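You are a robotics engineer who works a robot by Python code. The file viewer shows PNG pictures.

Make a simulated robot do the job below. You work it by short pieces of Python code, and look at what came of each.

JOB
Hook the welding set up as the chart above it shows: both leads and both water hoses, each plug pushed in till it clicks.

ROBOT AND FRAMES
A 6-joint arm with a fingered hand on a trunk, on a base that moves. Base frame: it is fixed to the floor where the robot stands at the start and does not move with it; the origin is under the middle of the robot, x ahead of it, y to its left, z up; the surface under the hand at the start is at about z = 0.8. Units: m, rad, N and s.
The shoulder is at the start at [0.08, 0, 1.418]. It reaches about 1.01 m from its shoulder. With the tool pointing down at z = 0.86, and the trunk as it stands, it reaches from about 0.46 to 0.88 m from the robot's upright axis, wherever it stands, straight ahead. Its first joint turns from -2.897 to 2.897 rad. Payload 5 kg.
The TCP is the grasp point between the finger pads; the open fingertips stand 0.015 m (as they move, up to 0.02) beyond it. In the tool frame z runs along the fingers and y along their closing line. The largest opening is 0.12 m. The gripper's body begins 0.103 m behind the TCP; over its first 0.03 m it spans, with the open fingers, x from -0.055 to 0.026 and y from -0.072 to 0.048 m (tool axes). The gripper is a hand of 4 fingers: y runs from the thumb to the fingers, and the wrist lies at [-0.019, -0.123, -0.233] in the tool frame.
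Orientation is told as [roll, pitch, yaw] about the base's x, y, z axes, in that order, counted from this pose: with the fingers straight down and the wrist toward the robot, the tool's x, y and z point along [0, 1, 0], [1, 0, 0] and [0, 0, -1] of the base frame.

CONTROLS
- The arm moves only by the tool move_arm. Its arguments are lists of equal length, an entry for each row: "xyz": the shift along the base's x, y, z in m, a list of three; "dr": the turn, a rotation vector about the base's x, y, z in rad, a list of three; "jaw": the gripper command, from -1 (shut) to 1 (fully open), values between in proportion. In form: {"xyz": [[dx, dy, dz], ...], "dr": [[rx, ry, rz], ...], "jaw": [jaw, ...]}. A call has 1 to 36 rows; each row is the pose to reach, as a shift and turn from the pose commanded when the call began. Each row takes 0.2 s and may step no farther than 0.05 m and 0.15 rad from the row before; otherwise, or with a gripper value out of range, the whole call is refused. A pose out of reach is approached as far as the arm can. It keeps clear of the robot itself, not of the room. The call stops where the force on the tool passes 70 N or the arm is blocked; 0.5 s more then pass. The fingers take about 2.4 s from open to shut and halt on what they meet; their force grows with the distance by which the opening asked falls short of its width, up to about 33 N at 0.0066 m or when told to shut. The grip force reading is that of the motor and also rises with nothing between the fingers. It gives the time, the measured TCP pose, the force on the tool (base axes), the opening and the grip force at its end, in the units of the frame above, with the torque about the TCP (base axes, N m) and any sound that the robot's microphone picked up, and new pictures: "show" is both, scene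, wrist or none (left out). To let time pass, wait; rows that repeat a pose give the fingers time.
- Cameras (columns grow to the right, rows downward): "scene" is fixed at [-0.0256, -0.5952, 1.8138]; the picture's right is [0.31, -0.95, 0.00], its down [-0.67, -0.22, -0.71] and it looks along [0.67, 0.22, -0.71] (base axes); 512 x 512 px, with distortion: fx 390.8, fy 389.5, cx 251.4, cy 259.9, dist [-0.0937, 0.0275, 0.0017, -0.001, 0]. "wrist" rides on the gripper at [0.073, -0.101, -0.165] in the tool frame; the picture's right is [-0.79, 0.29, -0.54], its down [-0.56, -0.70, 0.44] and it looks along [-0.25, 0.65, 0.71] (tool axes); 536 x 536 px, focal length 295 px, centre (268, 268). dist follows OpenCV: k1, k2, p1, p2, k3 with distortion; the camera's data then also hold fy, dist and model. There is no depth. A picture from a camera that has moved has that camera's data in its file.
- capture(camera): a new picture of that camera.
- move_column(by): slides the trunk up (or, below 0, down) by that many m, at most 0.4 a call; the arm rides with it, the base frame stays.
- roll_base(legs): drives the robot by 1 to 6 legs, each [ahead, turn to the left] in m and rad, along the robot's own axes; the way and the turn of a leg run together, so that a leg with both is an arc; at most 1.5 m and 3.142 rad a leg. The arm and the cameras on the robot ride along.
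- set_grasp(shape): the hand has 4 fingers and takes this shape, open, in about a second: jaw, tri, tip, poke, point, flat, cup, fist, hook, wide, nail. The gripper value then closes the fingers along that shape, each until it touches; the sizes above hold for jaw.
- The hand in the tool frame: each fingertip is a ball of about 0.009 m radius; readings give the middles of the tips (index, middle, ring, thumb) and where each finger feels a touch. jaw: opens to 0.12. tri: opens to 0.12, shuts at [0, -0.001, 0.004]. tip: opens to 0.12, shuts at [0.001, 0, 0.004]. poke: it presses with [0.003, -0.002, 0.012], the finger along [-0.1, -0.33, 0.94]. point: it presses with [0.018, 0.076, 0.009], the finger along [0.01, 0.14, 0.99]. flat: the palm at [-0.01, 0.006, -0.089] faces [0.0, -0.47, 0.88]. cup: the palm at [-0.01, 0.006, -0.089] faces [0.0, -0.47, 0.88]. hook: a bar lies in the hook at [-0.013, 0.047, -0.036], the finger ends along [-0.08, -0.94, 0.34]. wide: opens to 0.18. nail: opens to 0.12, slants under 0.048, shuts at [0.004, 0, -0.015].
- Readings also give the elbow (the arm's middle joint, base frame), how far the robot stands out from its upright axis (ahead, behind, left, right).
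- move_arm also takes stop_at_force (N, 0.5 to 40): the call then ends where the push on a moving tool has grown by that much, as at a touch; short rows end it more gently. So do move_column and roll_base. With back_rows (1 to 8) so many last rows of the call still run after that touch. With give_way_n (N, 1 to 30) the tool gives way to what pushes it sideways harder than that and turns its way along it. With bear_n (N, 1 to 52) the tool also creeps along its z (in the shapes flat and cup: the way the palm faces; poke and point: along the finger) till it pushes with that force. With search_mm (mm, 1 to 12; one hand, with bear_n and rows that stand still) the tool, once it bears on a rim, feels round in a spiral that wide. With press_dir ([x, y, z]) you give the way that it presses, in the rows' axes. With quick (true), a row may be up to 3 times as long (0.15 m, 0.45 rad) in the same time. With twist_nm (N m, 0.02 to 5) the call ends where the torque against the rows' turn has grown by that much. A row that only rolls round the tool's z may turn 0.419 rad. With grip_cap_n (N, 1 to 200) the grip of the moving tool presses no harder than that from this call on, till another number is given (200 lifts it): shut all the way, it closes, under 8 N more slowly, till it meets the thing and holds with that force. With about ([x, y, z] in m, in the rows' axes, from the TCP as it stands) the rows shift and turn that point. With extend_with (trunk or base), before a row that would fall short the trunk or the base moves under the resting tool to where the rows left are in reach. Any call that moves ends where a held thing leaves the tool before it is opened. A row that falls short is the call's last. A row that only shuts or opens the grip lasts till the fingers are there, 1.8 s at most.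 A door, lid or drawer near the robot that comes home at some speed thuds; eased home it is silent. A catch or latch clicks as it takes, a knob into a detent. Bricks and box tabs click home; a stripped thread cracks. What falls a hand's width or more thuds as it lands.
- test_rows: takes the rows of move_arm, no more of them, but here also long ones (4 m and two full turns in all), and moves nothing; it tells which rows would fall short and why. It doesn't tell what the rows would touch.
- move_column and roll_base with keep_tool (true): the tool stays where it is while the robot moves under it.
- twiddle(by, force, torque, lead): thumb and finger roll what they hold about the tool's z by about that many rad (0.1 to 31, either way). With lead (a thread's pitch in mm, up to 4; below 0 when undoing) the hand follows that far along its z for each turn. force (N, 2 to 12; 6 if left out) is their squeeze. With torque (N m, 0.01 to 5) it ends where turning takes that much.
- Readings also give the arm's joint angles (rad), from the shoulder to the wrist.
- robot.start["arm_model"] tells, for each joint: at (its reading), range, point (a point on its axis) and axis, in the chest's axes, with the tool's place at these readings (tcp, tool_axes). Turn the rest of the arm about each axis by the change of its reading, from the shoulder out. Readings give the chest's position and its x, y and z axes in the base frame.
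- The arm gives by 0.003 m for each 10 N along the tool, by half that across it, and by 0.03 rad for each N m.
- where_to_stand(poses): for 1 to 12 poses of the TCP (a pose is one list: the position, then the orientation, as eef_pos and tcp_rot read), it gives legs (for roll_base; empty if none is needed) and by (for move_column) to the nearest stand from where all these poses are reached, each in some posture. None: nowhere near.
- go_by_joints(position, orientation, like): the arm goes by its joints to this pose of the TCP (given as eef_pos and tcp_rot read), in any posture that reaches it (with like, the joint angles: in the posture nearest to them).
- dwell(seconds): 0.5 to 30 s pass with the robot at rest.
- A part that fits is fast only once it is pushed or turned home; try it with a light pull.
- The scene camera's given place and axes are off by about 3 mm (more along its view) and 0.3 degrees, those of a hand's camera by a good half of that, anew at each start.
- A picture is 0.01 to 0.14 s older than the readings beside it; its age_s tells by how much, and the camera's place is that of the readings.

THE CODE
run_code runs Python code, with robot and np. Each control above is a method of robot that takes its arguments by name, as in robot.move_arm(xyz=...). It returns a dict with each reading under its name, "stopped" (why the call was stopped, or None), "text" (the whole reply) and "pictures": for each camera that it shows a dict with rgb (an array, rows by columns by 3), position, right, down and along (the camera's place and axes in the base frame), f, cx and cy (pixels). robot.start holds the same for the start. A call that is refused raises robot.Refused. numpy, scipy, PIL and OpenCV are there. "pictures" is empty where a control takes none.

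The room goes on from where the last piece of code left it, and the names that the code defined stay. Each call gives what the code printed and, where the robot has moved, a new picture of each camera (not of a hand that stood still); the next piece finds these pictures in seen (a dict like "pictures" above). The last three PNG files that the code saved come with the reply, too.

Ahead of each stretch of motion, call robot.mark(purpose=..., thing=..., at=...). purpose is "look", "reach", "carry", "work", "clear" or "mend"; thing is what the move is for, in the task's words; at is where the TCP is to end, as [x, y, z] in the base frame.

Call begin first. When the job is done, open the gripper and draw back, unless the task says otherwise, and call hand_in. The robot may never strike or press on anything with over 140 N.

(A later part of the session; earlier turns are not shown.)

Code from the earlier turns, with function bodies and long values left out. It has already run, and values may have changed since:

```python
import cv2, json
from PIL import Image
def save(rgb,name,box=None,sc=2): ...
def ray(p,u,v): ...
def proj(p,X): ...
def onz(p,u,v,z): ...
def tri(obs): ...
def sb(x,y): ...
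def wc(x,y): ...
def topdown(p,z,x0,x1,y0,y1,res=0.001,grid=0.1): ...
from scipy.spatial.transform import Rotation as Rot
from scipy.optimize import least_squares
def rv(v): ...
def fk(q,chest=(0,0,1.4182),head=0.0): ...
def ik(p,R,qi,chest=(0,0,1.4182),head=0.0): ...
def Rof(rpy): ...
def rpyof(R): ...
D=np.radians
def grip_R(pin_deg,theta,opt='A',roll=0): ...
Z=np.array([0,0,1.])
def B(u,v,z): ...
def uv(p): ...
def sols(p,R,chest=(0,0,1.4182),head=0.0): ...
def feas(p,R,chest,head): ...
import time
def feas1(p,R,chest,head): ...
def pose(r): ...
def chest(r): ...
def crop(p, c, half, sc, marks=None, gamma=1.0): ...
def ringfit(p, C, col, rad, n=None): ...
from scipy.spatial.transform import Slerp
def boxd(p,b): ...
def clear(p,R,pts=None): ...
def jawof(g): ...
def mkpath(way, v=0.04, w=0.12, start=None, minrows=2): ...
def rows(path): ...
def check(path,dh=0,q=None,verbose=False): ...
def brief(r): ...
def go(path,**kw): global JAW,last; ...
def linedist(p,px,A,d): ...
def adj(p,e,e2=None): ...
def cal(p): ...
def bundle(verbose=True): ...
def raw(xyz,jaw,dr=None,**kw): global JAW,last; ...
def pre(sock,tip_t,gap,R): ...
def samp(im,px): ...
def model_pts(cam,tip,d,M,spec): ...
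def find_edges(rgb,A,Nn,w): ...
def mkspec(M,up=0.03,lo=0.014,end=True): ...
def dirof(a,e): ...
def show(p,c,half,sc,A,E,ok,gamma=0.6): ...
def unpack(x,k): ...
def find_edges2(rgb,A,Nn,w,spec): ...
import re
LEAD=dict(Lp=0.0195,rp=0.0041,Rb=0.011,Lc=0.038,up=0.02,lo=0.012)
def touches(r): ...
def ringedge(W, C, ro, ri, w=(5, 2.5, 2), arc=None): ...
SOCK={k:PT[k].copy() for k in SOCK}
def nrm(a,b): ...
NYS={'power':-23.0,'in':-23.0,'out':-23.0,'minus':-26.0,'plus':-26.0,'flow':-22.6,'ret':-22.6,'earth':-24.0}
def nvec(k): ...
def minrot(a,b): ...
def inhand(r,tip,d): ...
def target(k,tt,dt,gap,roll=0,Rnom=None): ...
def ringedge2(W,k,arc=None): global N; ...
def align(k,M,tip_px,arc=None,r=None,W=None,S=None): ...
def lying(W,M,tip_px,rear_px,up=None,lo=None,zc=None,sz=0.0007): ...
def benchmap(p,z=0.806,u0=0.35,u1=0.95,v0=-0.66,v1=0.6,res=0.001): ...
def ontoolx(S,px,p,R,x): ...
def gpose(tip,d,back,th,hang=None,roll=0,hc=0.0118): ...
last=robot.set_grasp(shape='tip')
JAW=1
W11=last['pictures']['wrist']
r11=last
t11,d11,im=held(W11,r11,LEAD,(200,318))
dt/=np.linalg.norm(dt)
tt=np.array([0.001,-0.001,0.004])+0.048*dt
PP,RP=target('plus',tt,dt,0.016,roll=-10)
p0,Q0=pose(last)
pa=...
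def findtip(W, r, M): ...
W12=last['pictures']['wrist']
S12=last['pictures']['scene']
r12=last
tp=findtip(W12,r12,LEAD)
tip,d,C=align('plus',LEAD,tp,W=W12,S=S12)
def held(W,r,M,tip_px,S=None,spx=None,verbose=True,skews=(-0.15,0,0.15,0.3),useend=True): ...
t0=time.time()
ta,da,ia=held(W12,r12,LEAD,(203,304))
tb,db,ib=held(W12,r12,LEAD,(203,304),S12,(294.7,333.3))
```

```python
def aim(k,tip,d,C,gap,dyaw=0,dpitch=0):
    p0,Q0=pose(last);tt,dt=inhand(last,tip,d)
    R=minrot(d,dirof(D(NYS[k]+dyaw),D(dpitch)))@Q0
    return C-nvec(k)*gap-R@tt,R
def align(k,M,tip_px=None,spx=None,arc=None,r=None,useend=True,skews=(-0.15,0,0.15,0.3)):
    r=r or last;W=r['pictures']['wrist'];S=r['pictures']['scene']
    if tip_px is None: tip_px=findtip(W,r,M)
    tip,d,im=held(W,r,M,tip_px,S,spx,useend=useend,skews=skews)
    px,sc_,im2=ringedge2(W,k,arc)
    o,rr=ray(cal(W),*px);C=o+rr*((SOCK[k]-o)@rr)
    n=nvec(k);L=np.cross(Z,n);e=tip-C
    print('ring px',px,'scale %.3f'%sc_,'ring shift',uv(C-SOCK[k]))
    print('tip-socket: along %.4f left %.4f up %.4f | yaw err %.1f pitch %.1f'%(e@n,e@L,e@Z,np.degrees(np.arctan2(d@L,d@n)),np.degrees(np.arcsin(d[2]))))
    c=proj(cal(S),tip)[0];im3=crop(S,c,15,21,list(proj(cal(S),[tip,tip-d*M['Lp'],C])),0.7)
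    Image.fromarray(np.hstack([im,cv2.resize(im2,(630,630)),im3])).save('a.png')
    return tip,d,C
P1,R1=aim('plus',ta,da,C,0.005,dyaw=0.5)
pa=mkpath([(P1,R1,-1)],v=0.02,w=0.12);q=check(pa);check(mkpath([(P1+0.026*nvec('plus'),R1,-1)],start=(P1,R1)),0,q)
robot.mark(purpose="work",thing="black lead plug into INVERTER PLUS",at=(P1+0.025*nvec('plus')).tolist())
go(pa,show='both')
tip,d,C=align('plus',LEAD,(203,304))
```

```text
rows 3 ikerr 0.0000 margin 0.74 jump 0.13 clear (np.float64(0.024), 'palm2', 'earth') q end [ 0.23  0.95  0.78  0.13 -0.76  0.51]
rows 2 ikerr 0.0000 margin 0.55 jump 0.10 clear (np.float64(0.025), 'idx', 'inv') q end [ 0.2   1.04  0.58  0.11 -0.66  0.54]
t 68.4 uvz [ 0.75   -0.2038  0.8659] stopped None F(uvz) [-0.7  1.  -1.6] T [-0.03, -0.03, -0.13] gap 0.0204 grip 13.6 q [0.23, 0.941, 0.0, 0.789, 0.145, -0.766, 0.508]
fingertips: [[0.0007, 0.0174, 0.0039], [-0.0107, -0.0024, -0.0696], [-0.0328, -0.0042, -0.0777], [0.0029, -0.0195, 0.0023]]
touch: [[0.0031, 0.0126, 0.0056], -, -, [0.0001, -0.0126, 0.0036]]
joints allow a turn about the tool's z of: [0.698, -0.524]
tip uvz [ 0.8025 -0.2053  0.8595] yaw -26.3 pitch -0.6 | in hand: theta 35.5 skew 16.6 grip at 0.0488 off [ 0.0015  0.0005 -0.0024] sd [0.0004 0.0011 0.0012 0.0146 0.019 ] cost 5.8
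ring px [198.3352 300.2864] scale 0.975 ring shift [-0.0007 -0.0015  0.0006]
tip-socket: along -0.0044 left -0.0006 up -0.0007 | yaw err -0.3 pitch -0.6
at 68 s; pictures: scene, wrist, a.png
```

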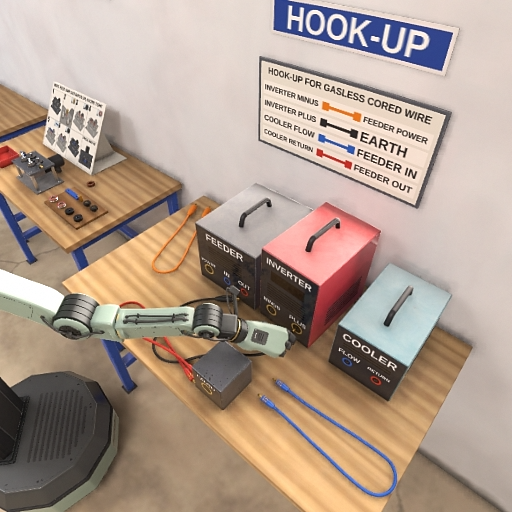

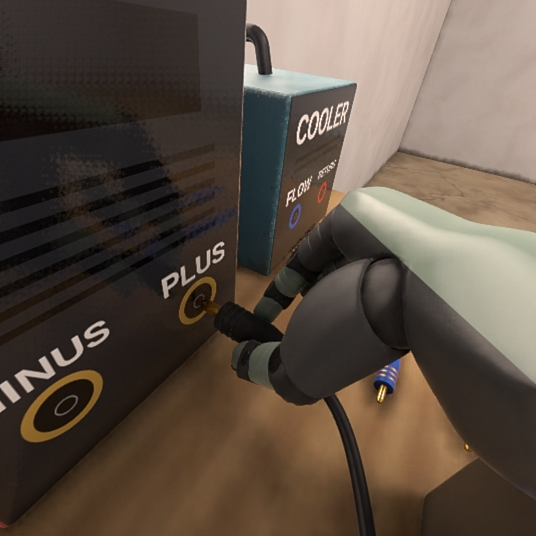

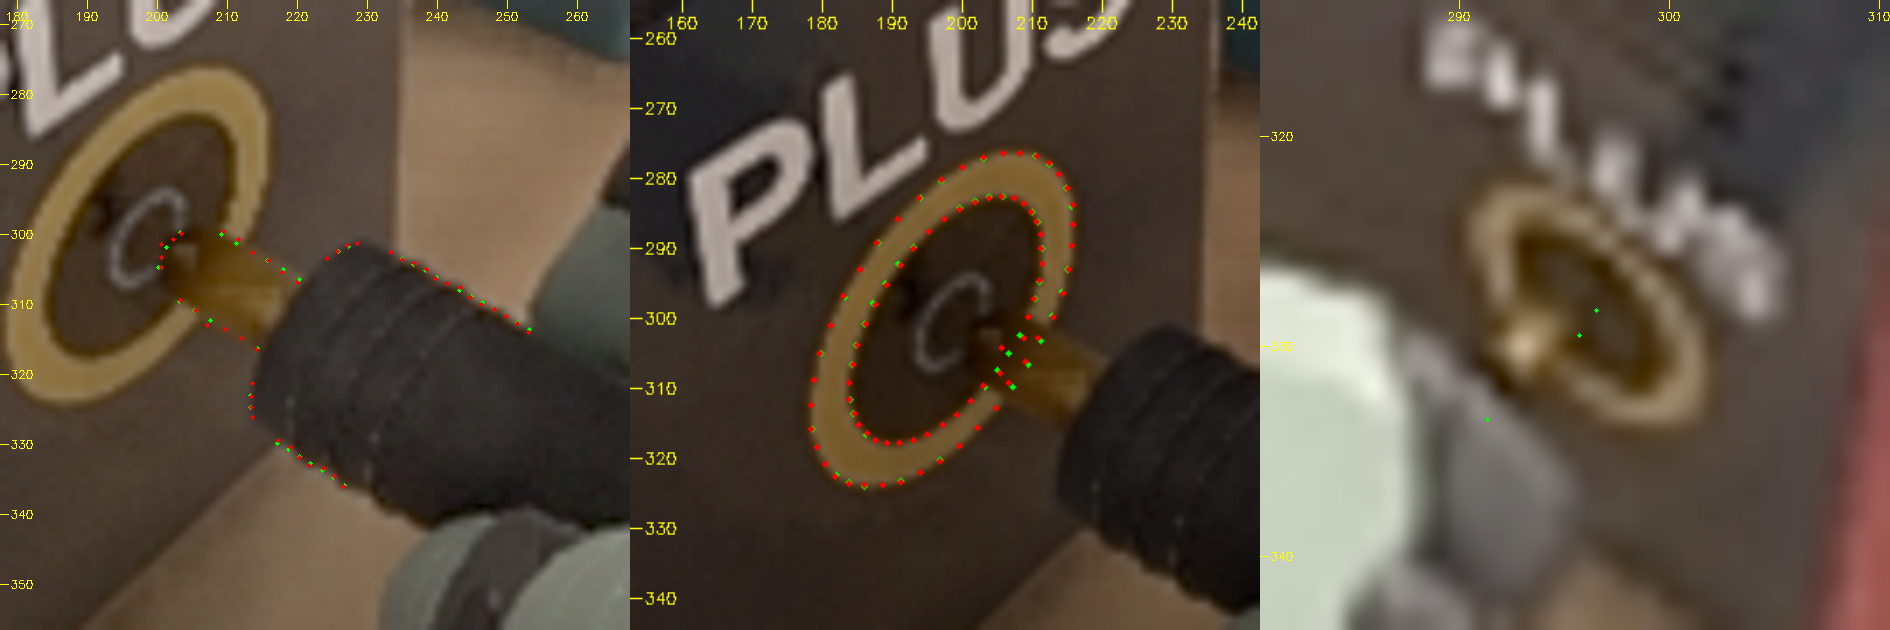

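```python
n=nvec('plus');L=np.cross(Z,n);cor=0.0004*L+0.0004*Z
raw([cor+n*x for x in(0.003,0.006,0.009,0.013,0.017,0.021,0.025,0.027)],-1,stop_at_force=11,show='both')
Image.fromarray(crop(last['pictures']['wrist'],(225,315),50,10,gamma=0.5)).save('b.png')
```

```text
t 70.7 uvz [ 0.7703 -0.2049  0.866 ] stopped stopped in row 8: the force on the tool changed by as much as was asked; the commanded pose now lies on the row's line, as far along as the tool got F(uvz) [-5.5  0.1 -0.5] T [-0.01, 0.02, -0.17] gap 0.0204 grip 13.7 q [0.204, 1.016, 0.0, 0.637, 0.112, -0.689, 0.545]
fingertips: [[0.0024, 0.0165, 0.0045], [-0.0107, -0.0024, -0.0696], [-0.0328, -0.0042, -0.0777], [0.0003, -0.0202, 0.0023]]
touch: [[0.0011, 0.0121, 0.0065], -, -, [-0.0033, -0.0122, 0.0026]]
joints allow a turn about the tool's z of: [0.524, -0.349]
stopped in row 8: the force on the tool changed by as much as was asked; the commanded pose now lies on the row's line, as far along as the tool got
at 71 s; pictures: scene, wrist, b.png
```

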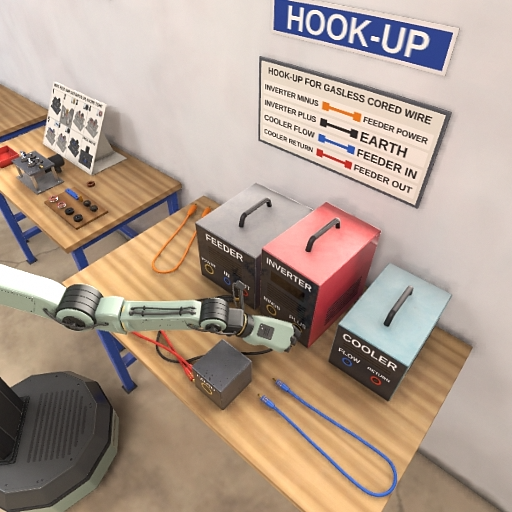

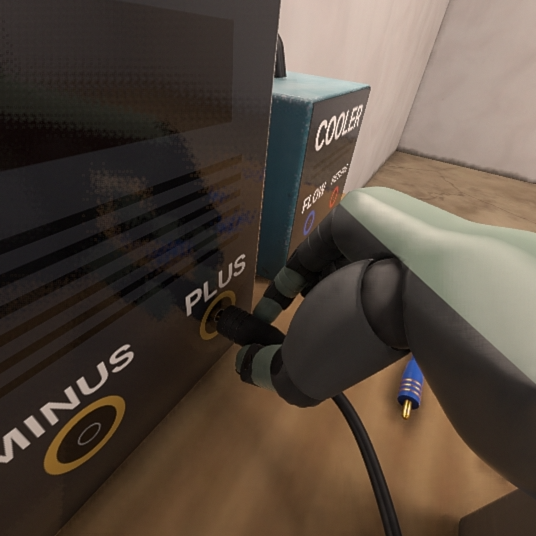

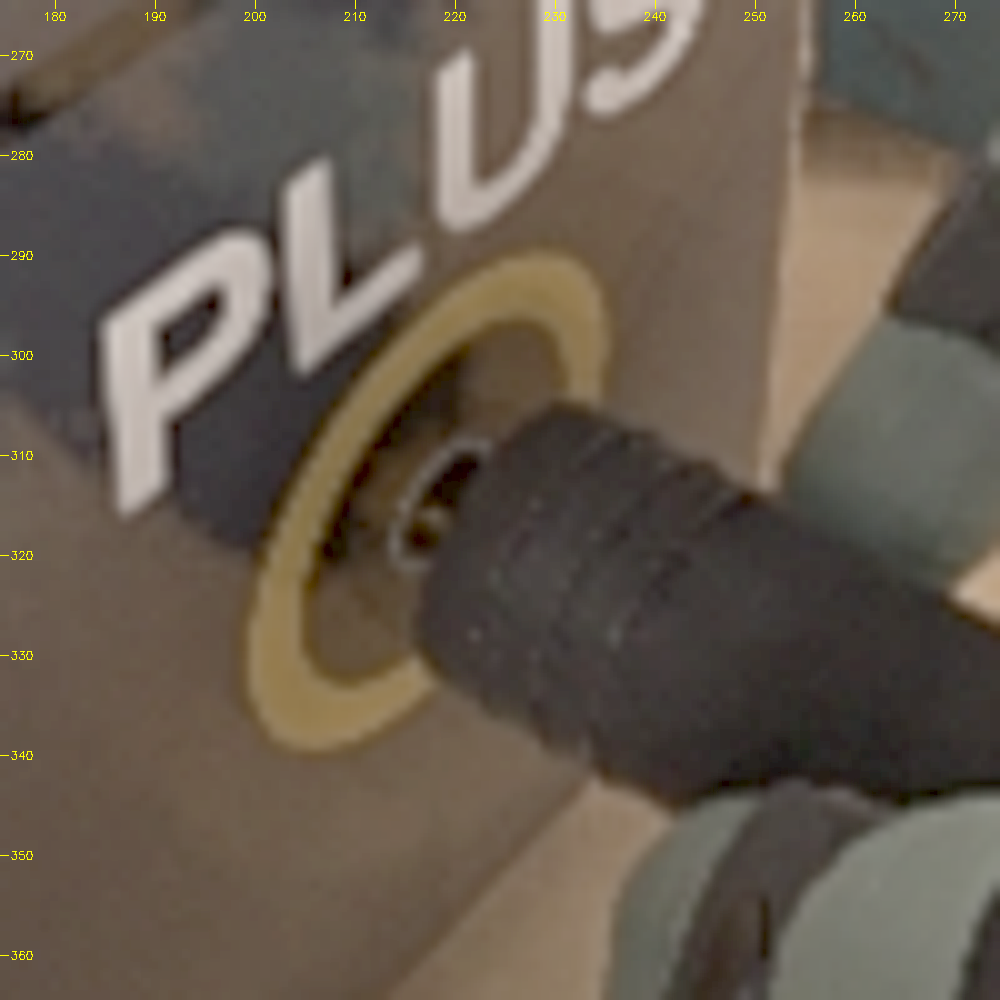

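```python
raw([n*x for x in(0.0,0.002,0.005,0.008,0.011,0.014)],-1,stop_at_force=22,grip_cap_n=28,show='both')
Image.fromarray(crop(last['pictures']['wrist'],(230,320),50,10,gamma=0.5)).save('b.png')
```

```text
t 72.7 uvz [ 0.7721 -0.2073  0.8659] stopped stopped in row 6: the force on the tool changed by as much as was asked; the commanded pose now lies on the row's line, as far along as the tool got F(uvz) [-11.    4.1   0.3] T [0.01, -0.07, -0.13] gap 0.0199 grip 28.0 q [0.199, 1.042, 0.0, 0.581, 0.087, -0.667, 0.569]
fingertips: [[0.0017, 0.0147, 0.0036], [-0.0112, -0.0024, -0.069], [-0.0331, -0.0048, -0.077], [-0.0002, -0.0213, 0.0026]]
touch: [[0.0022, 0.0102, 0.0053], -, -, [-0.0017, -0.0138, 0.0036]]
joints allow a turn about the tool's z of: [0.349, -0.349]
stopped in row 6: the force on the tool changed by as much as was asked; the commanded pose now lies on the row's line, as far along as the tool got
at 73 s; pictures: scene, wrist, b.png
```

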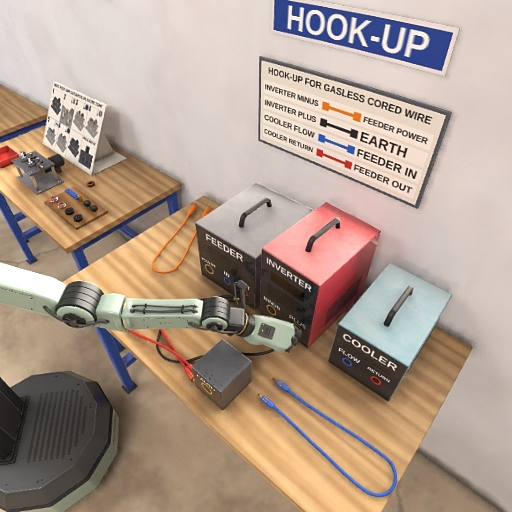

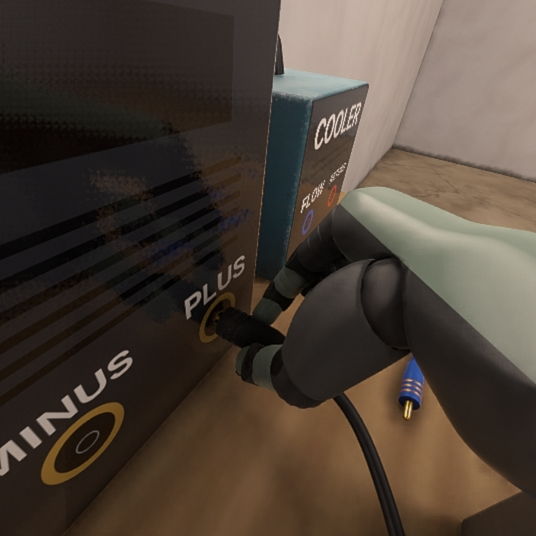

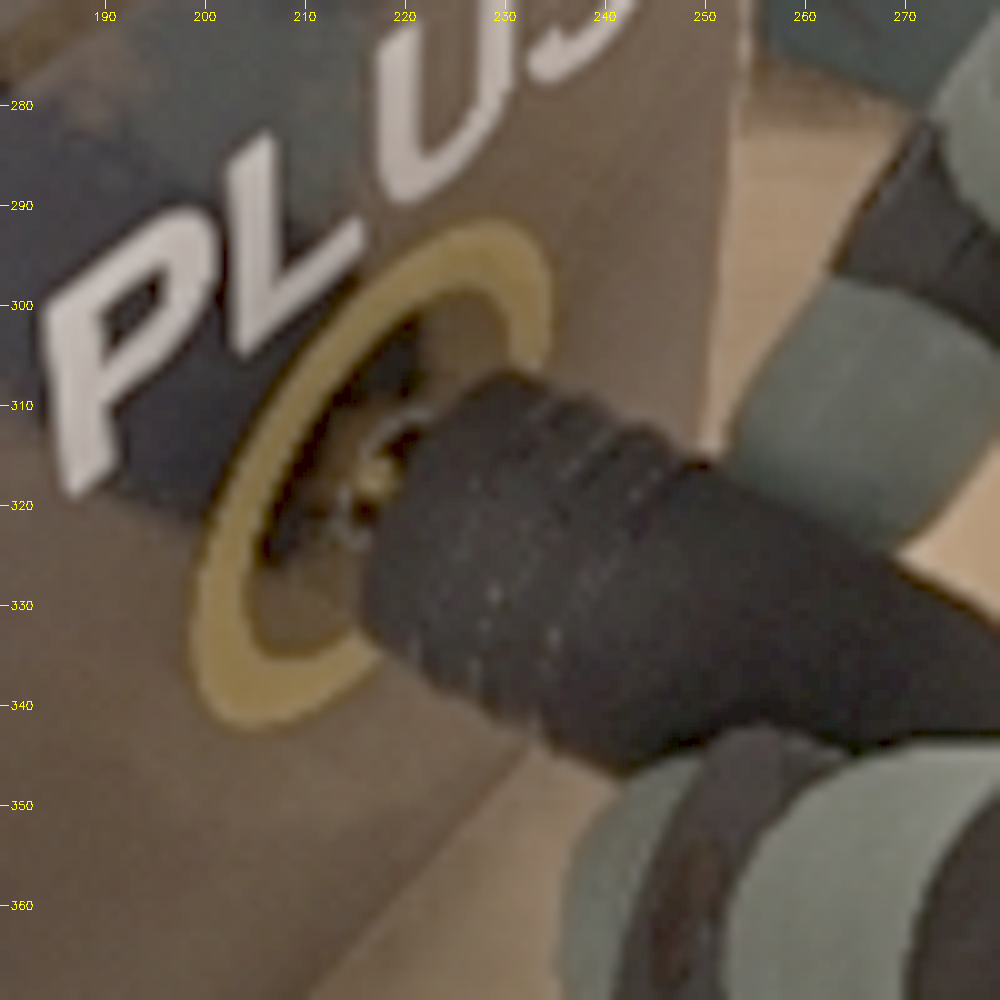

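```python
def seated(W,k,M,depth0=0.006,up=None,lo=None,verbose=True,free=True):
    cam=cal(W);px,sc_,im2=ringedge2(W,k);o,rr=ray(cam,*px);C=o+rr*((SOCK[k]-o)@rr);n=nvec(k);L=np.cross(Z,n)
    sp=[s_ for s_ in mkspec(M,up or M['up'],lo or M['lo'],False) if s_[0]!='pin']+[('sh',a,0) for a in(-0.5,-0.25,0,0.25,0.5)]
    def geo(x):
        d=dirof(D(NYS[k])+x[1],x[2]);return C+x[3]*L+x[4]*Z+d*(M['Lp']-x[0]),d
    best=None
    for g0 in(depth0-0.004,depth0,depth0+0.004):
        x=np.array([g0,0,0,0,0.])
        for w in(4,3,2,2):
            A,Nn=model_pts(cam,*geo(x),M,sp);E,ok=find_edges(W['rgb'],A,Nn,w)
            def f(x):
                A,Nn=model_pts(cam,*geo(x),M,sp);return np.r_[(((A-E)*Nn).sum(1))[ok]/0.7,x[3:]/0.0006,x[1:3]/0.08]
            o_=least_squares(f,x,loss='soft_l1',x_scale=[1e-3,.01,.01,1e-3,1e-3],max_nfev=12);x=o_.x
        A,Nn=model_pts(cam,*geo(x),M,sp);im=np.sqrt(W['rgb'].astype(np.float32));g=np.linalg.norm(samp(im,A+Nn)-samp(im,A-Nn),axis=1)
        score=np.sqrt(g).mean()*40-o_.cost*0.3
        if best is None or score>best[0]: best=(score,x,A,E,ok,o_)
    score,x,A,E,ok,o_=best
    print('shoulder gap %.4f yaw err %.1f pitch %.1f off'%(x[0],*np.degrees(x[1:3])),x[3:],'ring shift',uv(C-SOCK[k]),'sd',np.sqrt(np.diag(np.linalg.inv(o_.jac.T@o_.jac))))
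    return x,show(W,A.mean(0),40,8,A,E,ok,0.5)
x_,im=seated(last['pictures']['wrist'],'plus',LEAD);Image.fromarray(im).save('a.png')
```

```text
shoulder gap 0.0062 yaw err 1.3 pitch -0.3 off [-0.0003 -0.0001] ring shift [-0.0009 -0.0009  0.0002] sd [0.0007 0.0402 0.0464 0.0005 0.0005]
at 73 s; pictures: a.png
```

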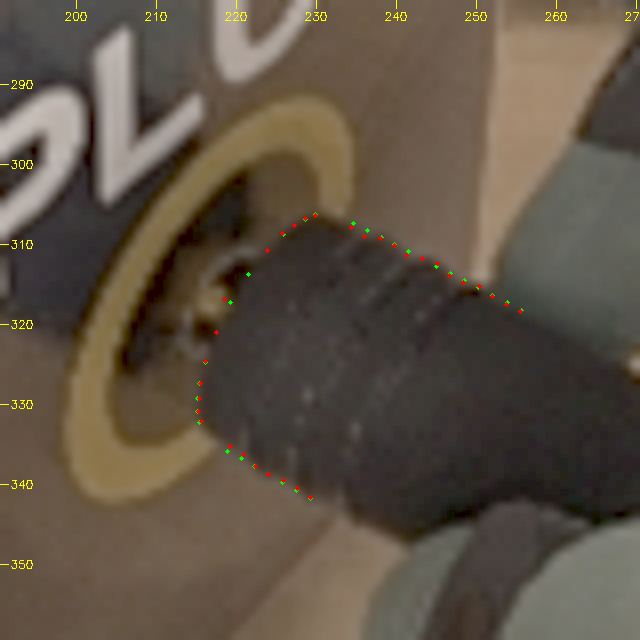

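```python
raw([L*0.0015+n*x for x in(0.0,0.003,0.006,0.009,0.012,0.015,0.018)],-1,stop_at_force=26,grip_cap_n=33,show='both')
x_,im=seated(last['pictures']['wrist'],'plus',LEAD,0.003);Image.fromarray(im).save('a.png')
```

```text
t 74.7 uvz [ 0.7742 -0.209   0.8662] stopped stopped in row 7: the force on the tool changed by as much as was asked; the commanded pose now lies on the row's line, as far along as the tool got F(uvz) [-14.3   8.4   5. ] T [0.1, -0.07, -0.19] gap 0.0174 grip 32.5 q [0.197, 1.079, 0.0, 0.51, 0.075, -0.641, 0.586]
fingertips: [[0.0032, 0.0115, 0.0033], [-0.0112, -0.0024, -0.069], [-0.0331, -0.0048, -0.077], [-0.0018, -0.0233, 0.004]]
touch: [[0.0024, 0.0078, 0.0055], -, -, [-0.0033, -0.0163, 0.0031]]
joints allow a turn about the tool's z of: [0.175, -0.175]
stopped in row 7: the force on the tool changed by as much as was asked; the commanded pose now lies on the row's line, as far along as the tool got
shoulder gap -0.0034 yaw err 1.7 pitch 8.1 off [-0.0013  0.0002] ring shift [ 0.0002 -0.0006  0.0005] sd [0.0006 0.0441 0.0561 0.0005 0.0006]
at 75 s; pictures: scene, wrist, a.png
```

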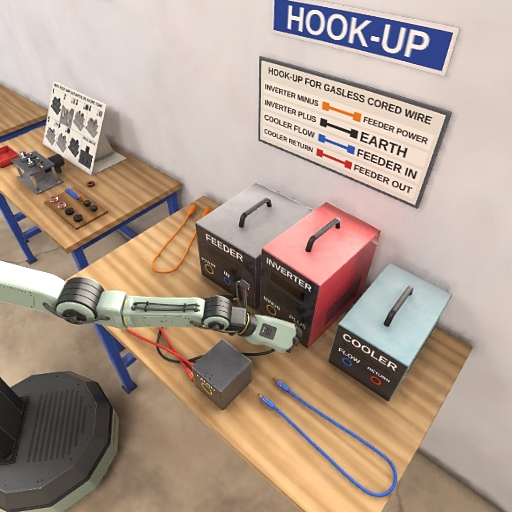

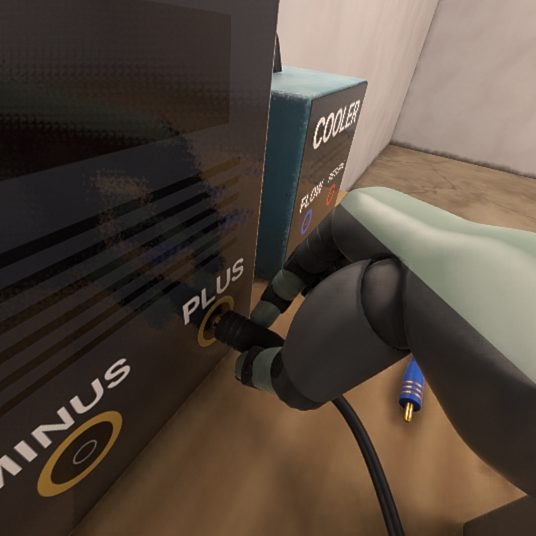

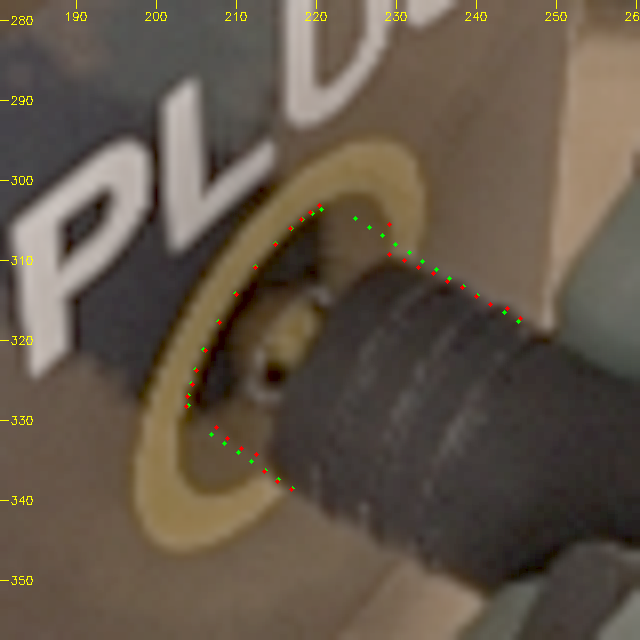

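```python
print(last['text'])
for rr in(r12,last):
    c,hd=chest(rr);P,Q,_=fk(rr['joint angles'],c,hd);print(c,hd,uv(P),uv(pose(rr)[0]),rpyof(Q),rr['tcp_rot'])
print([k for k in last])
```

```text
time: 74.7
eef_pos: [0.6223, -0.5058, 0.8662]
tcp_rot: [0.547, -0.158, -1.764]
force: [-9.6, 13.5, 5.0]
torque: [0.1, -0.07, -0.19]
finger_gap: 0.0174
grasp_force: 32.5
shape: tip
fingertips: [[0.0032, 0.0115, 0.0033], [-0.0112, -0.0024, -0.069], [-0.0331, -0.0048, -0.077], [-0.0018, -0.0233, 0.004]]
touch: [[0.0024, 0.0078, 0.0055], -, -, [-0.0033, -0.0163, 0.0031]]
joint angles: [0.197, 1.079, 0.0, 0.51, 0.075, -0.641, 0.586]
elbow: [0.4227, -0.003, 1.0648]
joints allow a turn about the tool's z of: [0.175, -0.175]
trunk travel left (down, up): [-0.502, 0.338]
robot x, y, heading: [0.2779, 0.4316, -1.095]
stands out: [1.017, 0.296, 0.338, 0.338]
chest position: [0.2775, 0.4282, 1.2232]
chest axes: [[0.4624, -0.8867, 0.0021], [0.8867, 0.4624, 0.0008], [-0.0017, 0.0015, 1.0]]
stopped in row 7: the force on the tool changed by as much as was asked; the commanded pose now lies on the row's line, as far along as the tool got
[0.2786 0.4268 1.2224] -1.088409577741677 [ 0.7396 -0.2006  0.8606] [ 0.7409 -0.2013  0.8614] [ 0.5699 -0.1771 -1.902 ] [0.568, -0.179, -1.899]
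[0.2775 0.4282 1.2232] -1.0901094867943872 [ 0.7731 -0.2096  0.8649] [ 0.7742 -0.209   0.8662] [ 0.543  -0.1566 -1.764 ] [0.547, -0.158, -1.764]
['stopped', 'text', 'time', 'eef_pos', 'tcp_rot', 'force', 'torque', 'finger_gap', 'grasp_force', 'shape', 'fingertips', 'touch', 'joint angles', 'elbow', "joints allow a turn about the tool's z of", 'trunk travel left (down, up)', 'robot x, y, heading', 'stands out', 'chest position', 'chest axes', 'stopped in row 7', 'pictures']
at 75 s; pictures: none, as the robot has not moved
```

```python
sh=L*0.0045+Z*0.0015-n*0.003
raw([sh*0.6,sh,sh,sh],-1,show='both')
Image.fromarray(crop(last['pictures']['wrist'],(230,320),50,10,gamma=0.5)).save('b.png')
```

```text
t 75.6 uvz [ 0.7729 -0.208   0.8673] stopped None F(uvz) [-5.  -1.3  2. ] T [-0.03, -0.1, -0.25] gap 0.0165 grip 33.0 q [0.194, 1.047, 0.0, 0.578, 0.066, -0.67, 0.599]
mean force: [-4.77, 1.35, 1.83]
fingertips: [[0.0028, 0.0126, 0.0028], [-0.0112, -0.0024, -0.069], [-0.0331, -0.0048, -0.077], [-0.0021, -0.0224, 0.0041]]
touch: [[0.0029, 0.0084, 0.0048], -, -, [-0.0032, -0.0158, 0.0025]]
joints allow a turn about the tool's z of: [0.349, -0.349]
at 76 s; pictures: scene, wrist, b.png
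```

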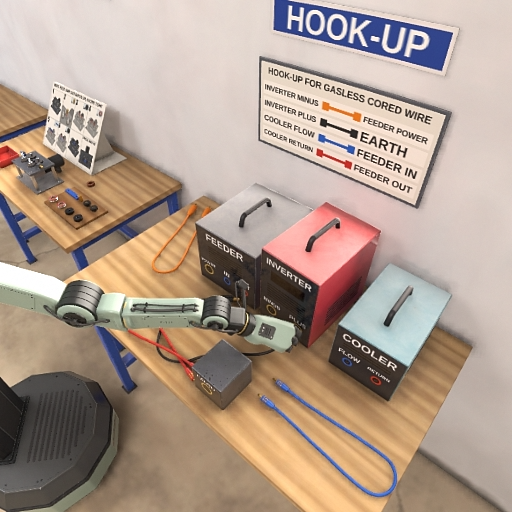

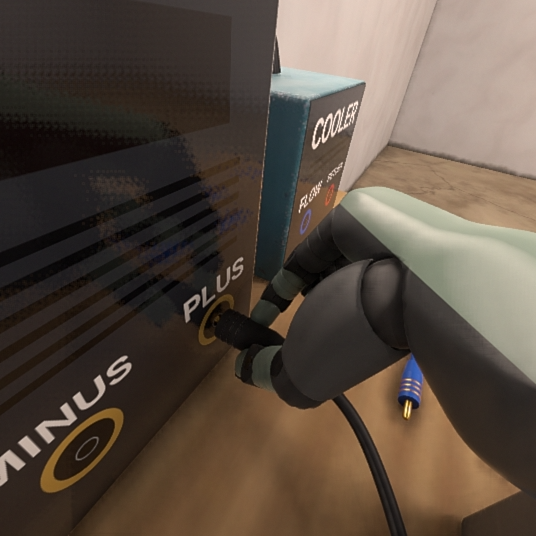

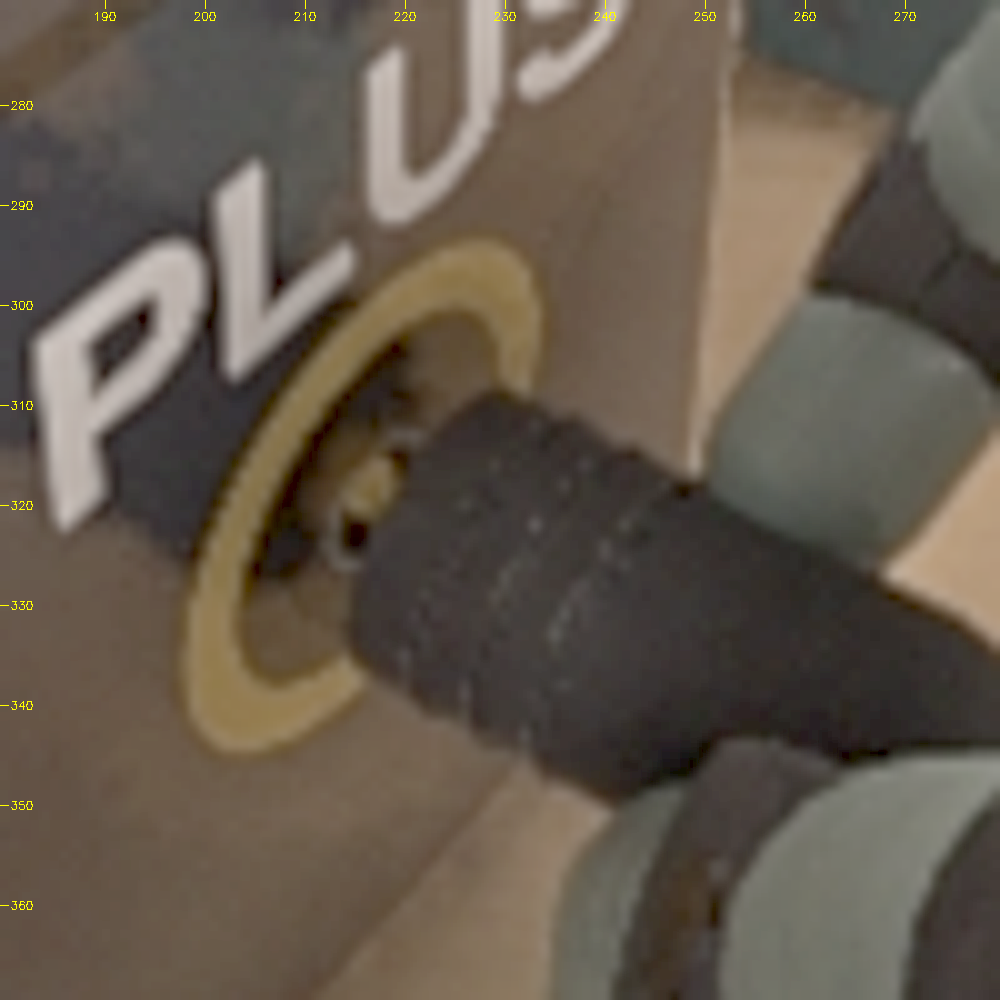

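```python
raw([[0,0,0]]*8,-1,bear_n=28,give_way_n=1.5,press_dir=n.tolist(),show='both')
Image.fromarray(crop(last['pictures']['wrist'],(230,320),50,10,gamma=0.5)).save('b.png');print(last['tcp_rot'])
```

```text
t 77.6 uvz [ 0.776  -0.2072  0.8678] stopped None F(uvz) [-29.    2.1   1.1] T [0.07, -0.03, -0.29] gap 0.0163 grip 32.9 q [0.185, 1.098, 0.0, 0.489, 0.042, -0.653, 0.618]
mean force: [-20.49, 12.57, 1.67]
fingertips: [[0.0018, 0.0128, 0.0028], [-0.0112, -0.0024, -0.069], [-0.0331, -0.0048, -0.077], [-0.0034, -0.022, 0.0041]]
touch: [[0.002, 0.0079, 0.005], -, -, [-0.0046, -0.0158, 0.0026]]
joints allow a turn about the tool's z of: [0.175, -0.175]
[0.53, -0.147, -1.77]
at 78 s; pictures: scene, wrist, b.png
```

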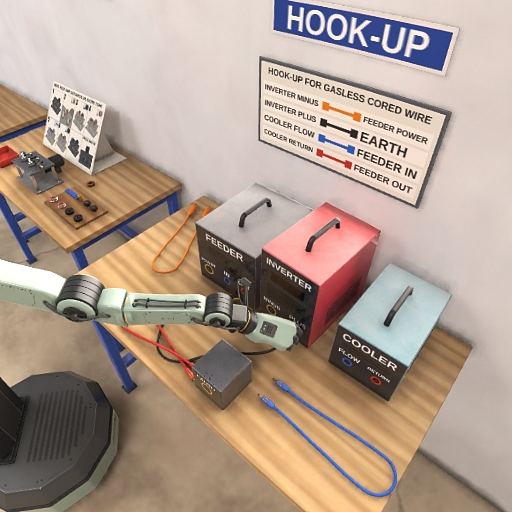

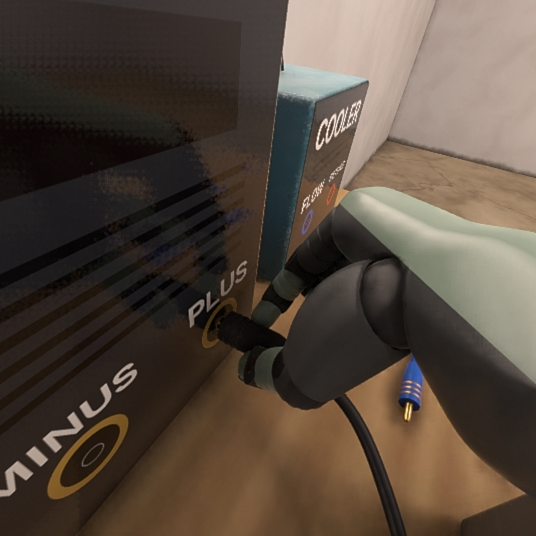

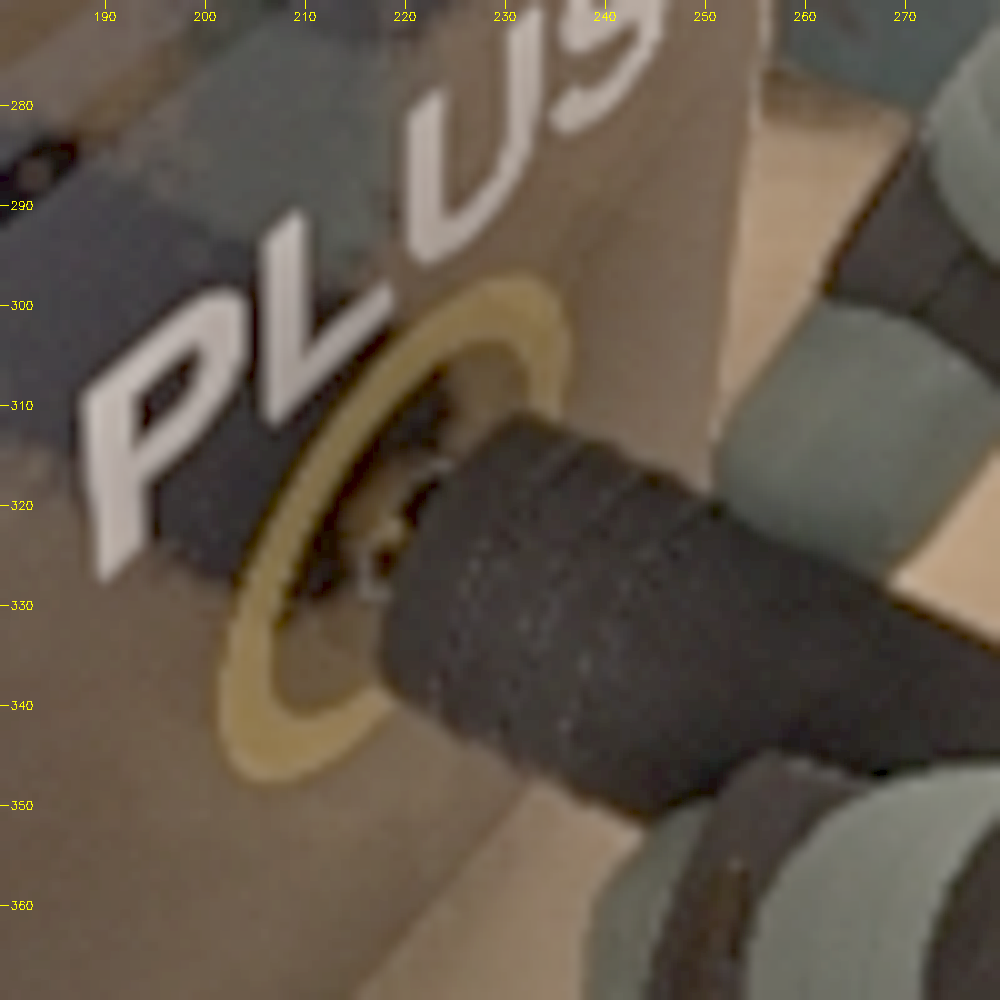

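```python
raw([[0,0,0]]*5,-1,bear_n=2,give_way_n=1.5,press_dir=n.tolist(),grip_cap_n=12,show='both')
x_,im=seated(last['pictures']['wrist'],'plus',LEAD,0.008);Image.fromarray(im).save('a.png');print(last['tcp_rot'])
```

```text
t 79.1 uvz [ 0.7743 -0.2043  0.8678] stopped None F(uvz) [-1.6  0.3 -0.1] T [-0.01, 0.01, -0.1] gap 0.0201 grip 11.9 q [0.192, 1.044, 0.0, 0.6, 0.065, -0.703, 0.595]
mean force: [-7.82, 2.62, -0.09]
fingertips: [[0.002, 0.0175, 0.0041], [-0.0109, -0.0036, -0.0696], [-0.034, -0.0047, -0.0778], [-0.0004, -0.0202, 0.0045]]
touch: [[0.0021, 0.0108, 0.0057], -, -, [-0.0014, -0.0129, 0.0037]]
joints allow a turn about the tool's z of: [0.349, -0.349]
shoulder gap 0.0051 yaw err -3.2 pitch -4.1 off [-0.0003 -0.0001] ring shift [-0.0004 -0.0015  0.0008] sd [0.0009 0.0501 0.0594 0.0004 0.0005]
[0.536, -0.153, -1.76]
at 79 s; pictures: scene, wrist, a.png
```

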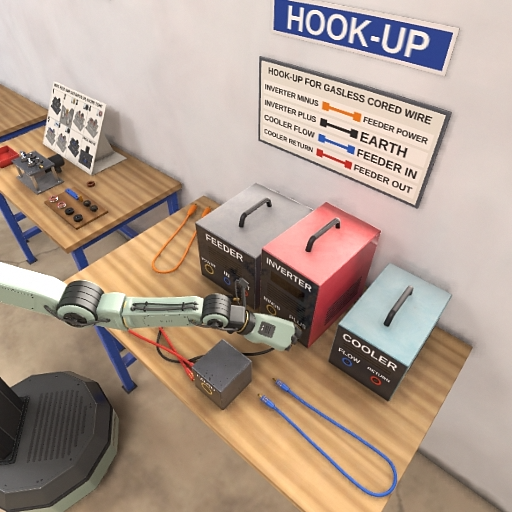

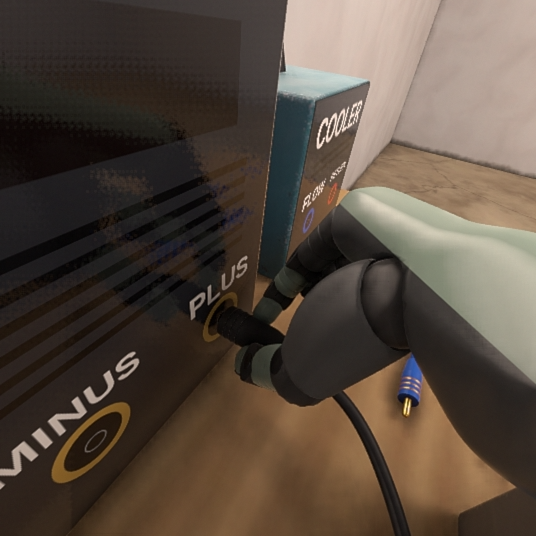

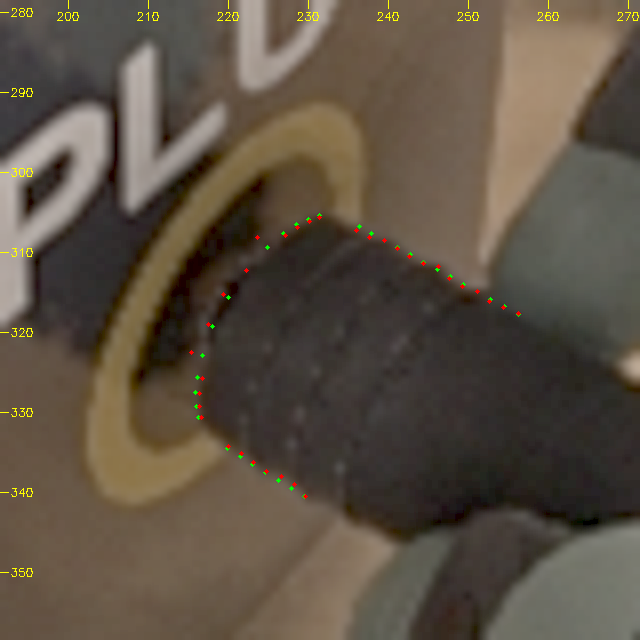

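```python
raw([[0,0,0]]*7,-1,bear_n=20,give_way_n=1.0,press_dir=n.tolist(),grip_cap_n=14,show='both')
Image.fromarray(crop(last['pictures']['wrist'],(230,320),50,10,gamma=0.5)).save('b.png');print(last['tcp_rot'])
```

```text
t 80.9 uvz [ 0.7789 -0.2045  0.868 ] stopped None F(uvz) [-17.    2.2  -0.7] T [0.01, 0.02, -0.13] gap 0.0199 grip 13.6 q [0.182, 1.091, 0.0, 0.503, 0.045, -0.66, 0.611]
mean force: [-12.18, 7.12, 0.21]
fingertips: [[0.0013, 0.0162, 0.0039], [-0.0109, -0.0036, -0.0696], [-0.034, -0.0047, -0.0778], [-0.0041, -0.0205, 0.0028]]
touch: [[0.002, 0.0099, 0.0056], -, -, [-0.0058, -0.0152, 0.0033]]
joints allow a turn about the tool's z of: [0.175, -0.175]
[0.529, -0.151, -1.762]
at 81 s; pictures: scene, wrist, b.png
```

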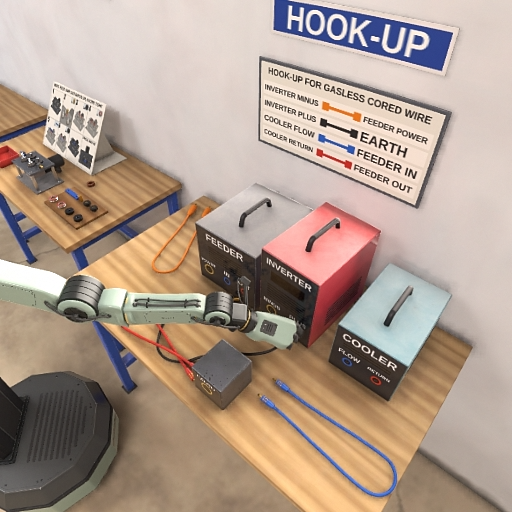

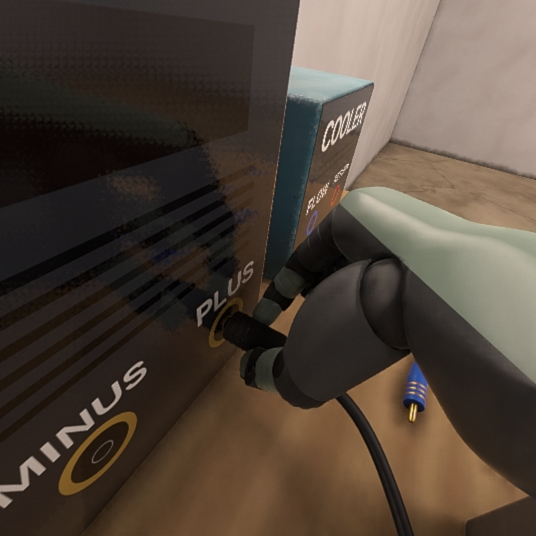

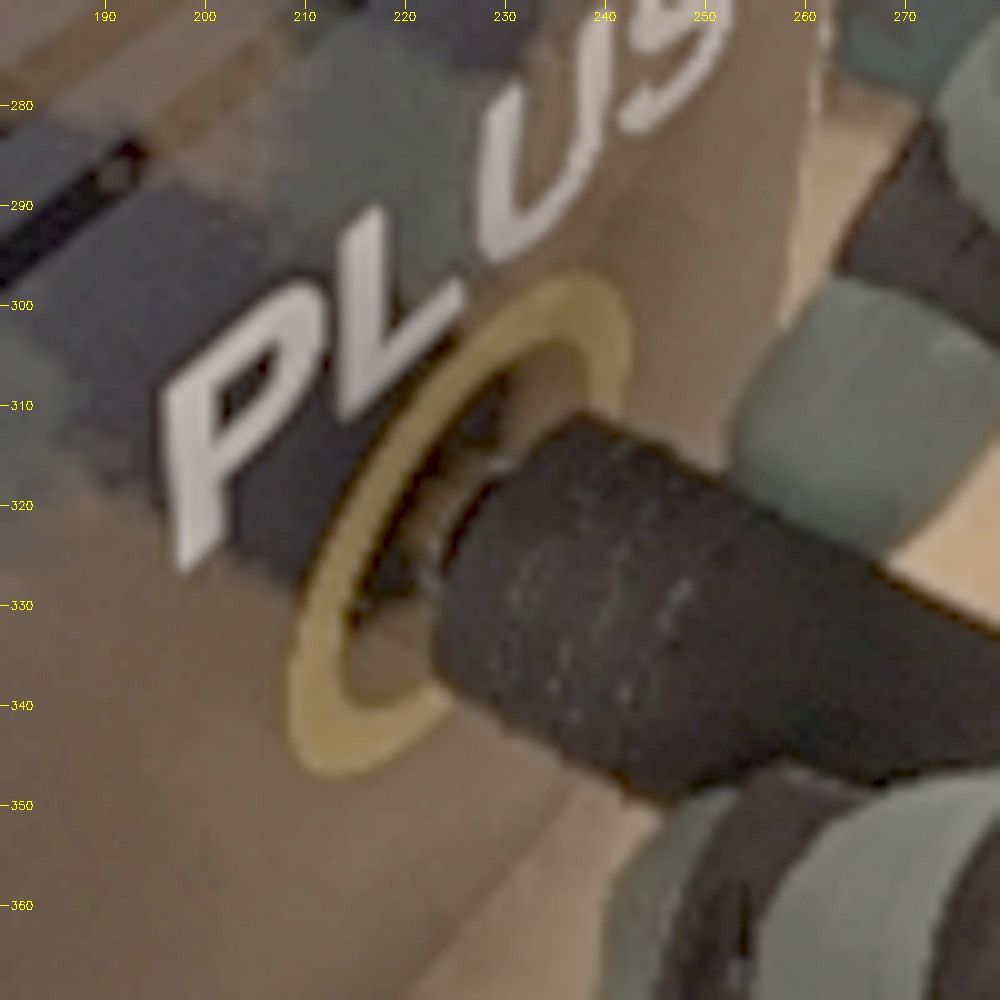

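```python
for x in(0.009,0.004):
    raw([-n*x*0.6,-n*x,-n*x,-n*x],-1,show='both')
    x_,im=seated(last['pictures']['wrist'],'plus',LEAD,0.008)
    Image.fromarray(crop(last['pictures']['wrist'],(230,320),40,10,gamma=0.5)).save('a.png' if x>0.005 else 'b.png')
```

```text
t 82.1 uvz [ 0.777  -0.2037  0.8677] stopped None F(uvz) [-2.2 -0.9 -0.1] T [-0.01, 0.0, -0.15] gap 0.0199 grip 14.1 q [0.185, 1.052, 0.0, 0.583, 0.054, -0.693, 0.604]
mean force: [-2.02, 0.42, 0.0]
fingertips: [[0.002, 0.0167, 0.0039], [-0.0109, -0.0036, -0.0696], [-0.034, -0.0047, -0.0778], [-0.0006, -0.0202, 0.0029]]
touch: [[0.0019, 0.0114, 0.0072], -, -, [-0.0044, -0.0126, 0.0039]]
joints allow a turn about the tool's z of: [0.349, -0.349]
shoulder gap 0.0044 yaw err -1.6 pitch 0.8 off [-0.0001 -0.0001] ring shift [-0.0004 -0.0019  0.0011] sd [0.0007 0.0419 0.0499 0.0004 0.0005]
t 83.0 uvz [ 0.7762 -0.203   0.868 ] stopped None F(uvz) [ 4.2 -1.4  0.9] T [-0.02, -0.02, -0.12] gap 0.0193 grip 13.7 q [0.187, 1.042, 0.0, 0.602, 0.058, -0.702, 0.6]
mean force: [3.16, -3.0, -0.89]
fingertips: [[0.002, 0.018, 0.0039], [-0.0109, -0.0036, -0.0696], [-0.034, -0.0047, -0.0778], [-0.0006, -0.0193, 0.0027]]
touch: [[0.0015, 0.0118, 0.007], -, -, [-0.0042, -0.0119, 0.0032]]
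joints allow a turn about the tool's z of: [0.349, -0.349]
shoulder gap 0.0050 yaw err -4.0 pitch -1.9 off [-0.0002 -0.0001] ring shift [-0.0011 -0.001   0.0002] sd [0.0008 0.0464 0.0551 0.0004 0.0005]
at 83 s; pictures: scene, wrist, a.png, b.png
```

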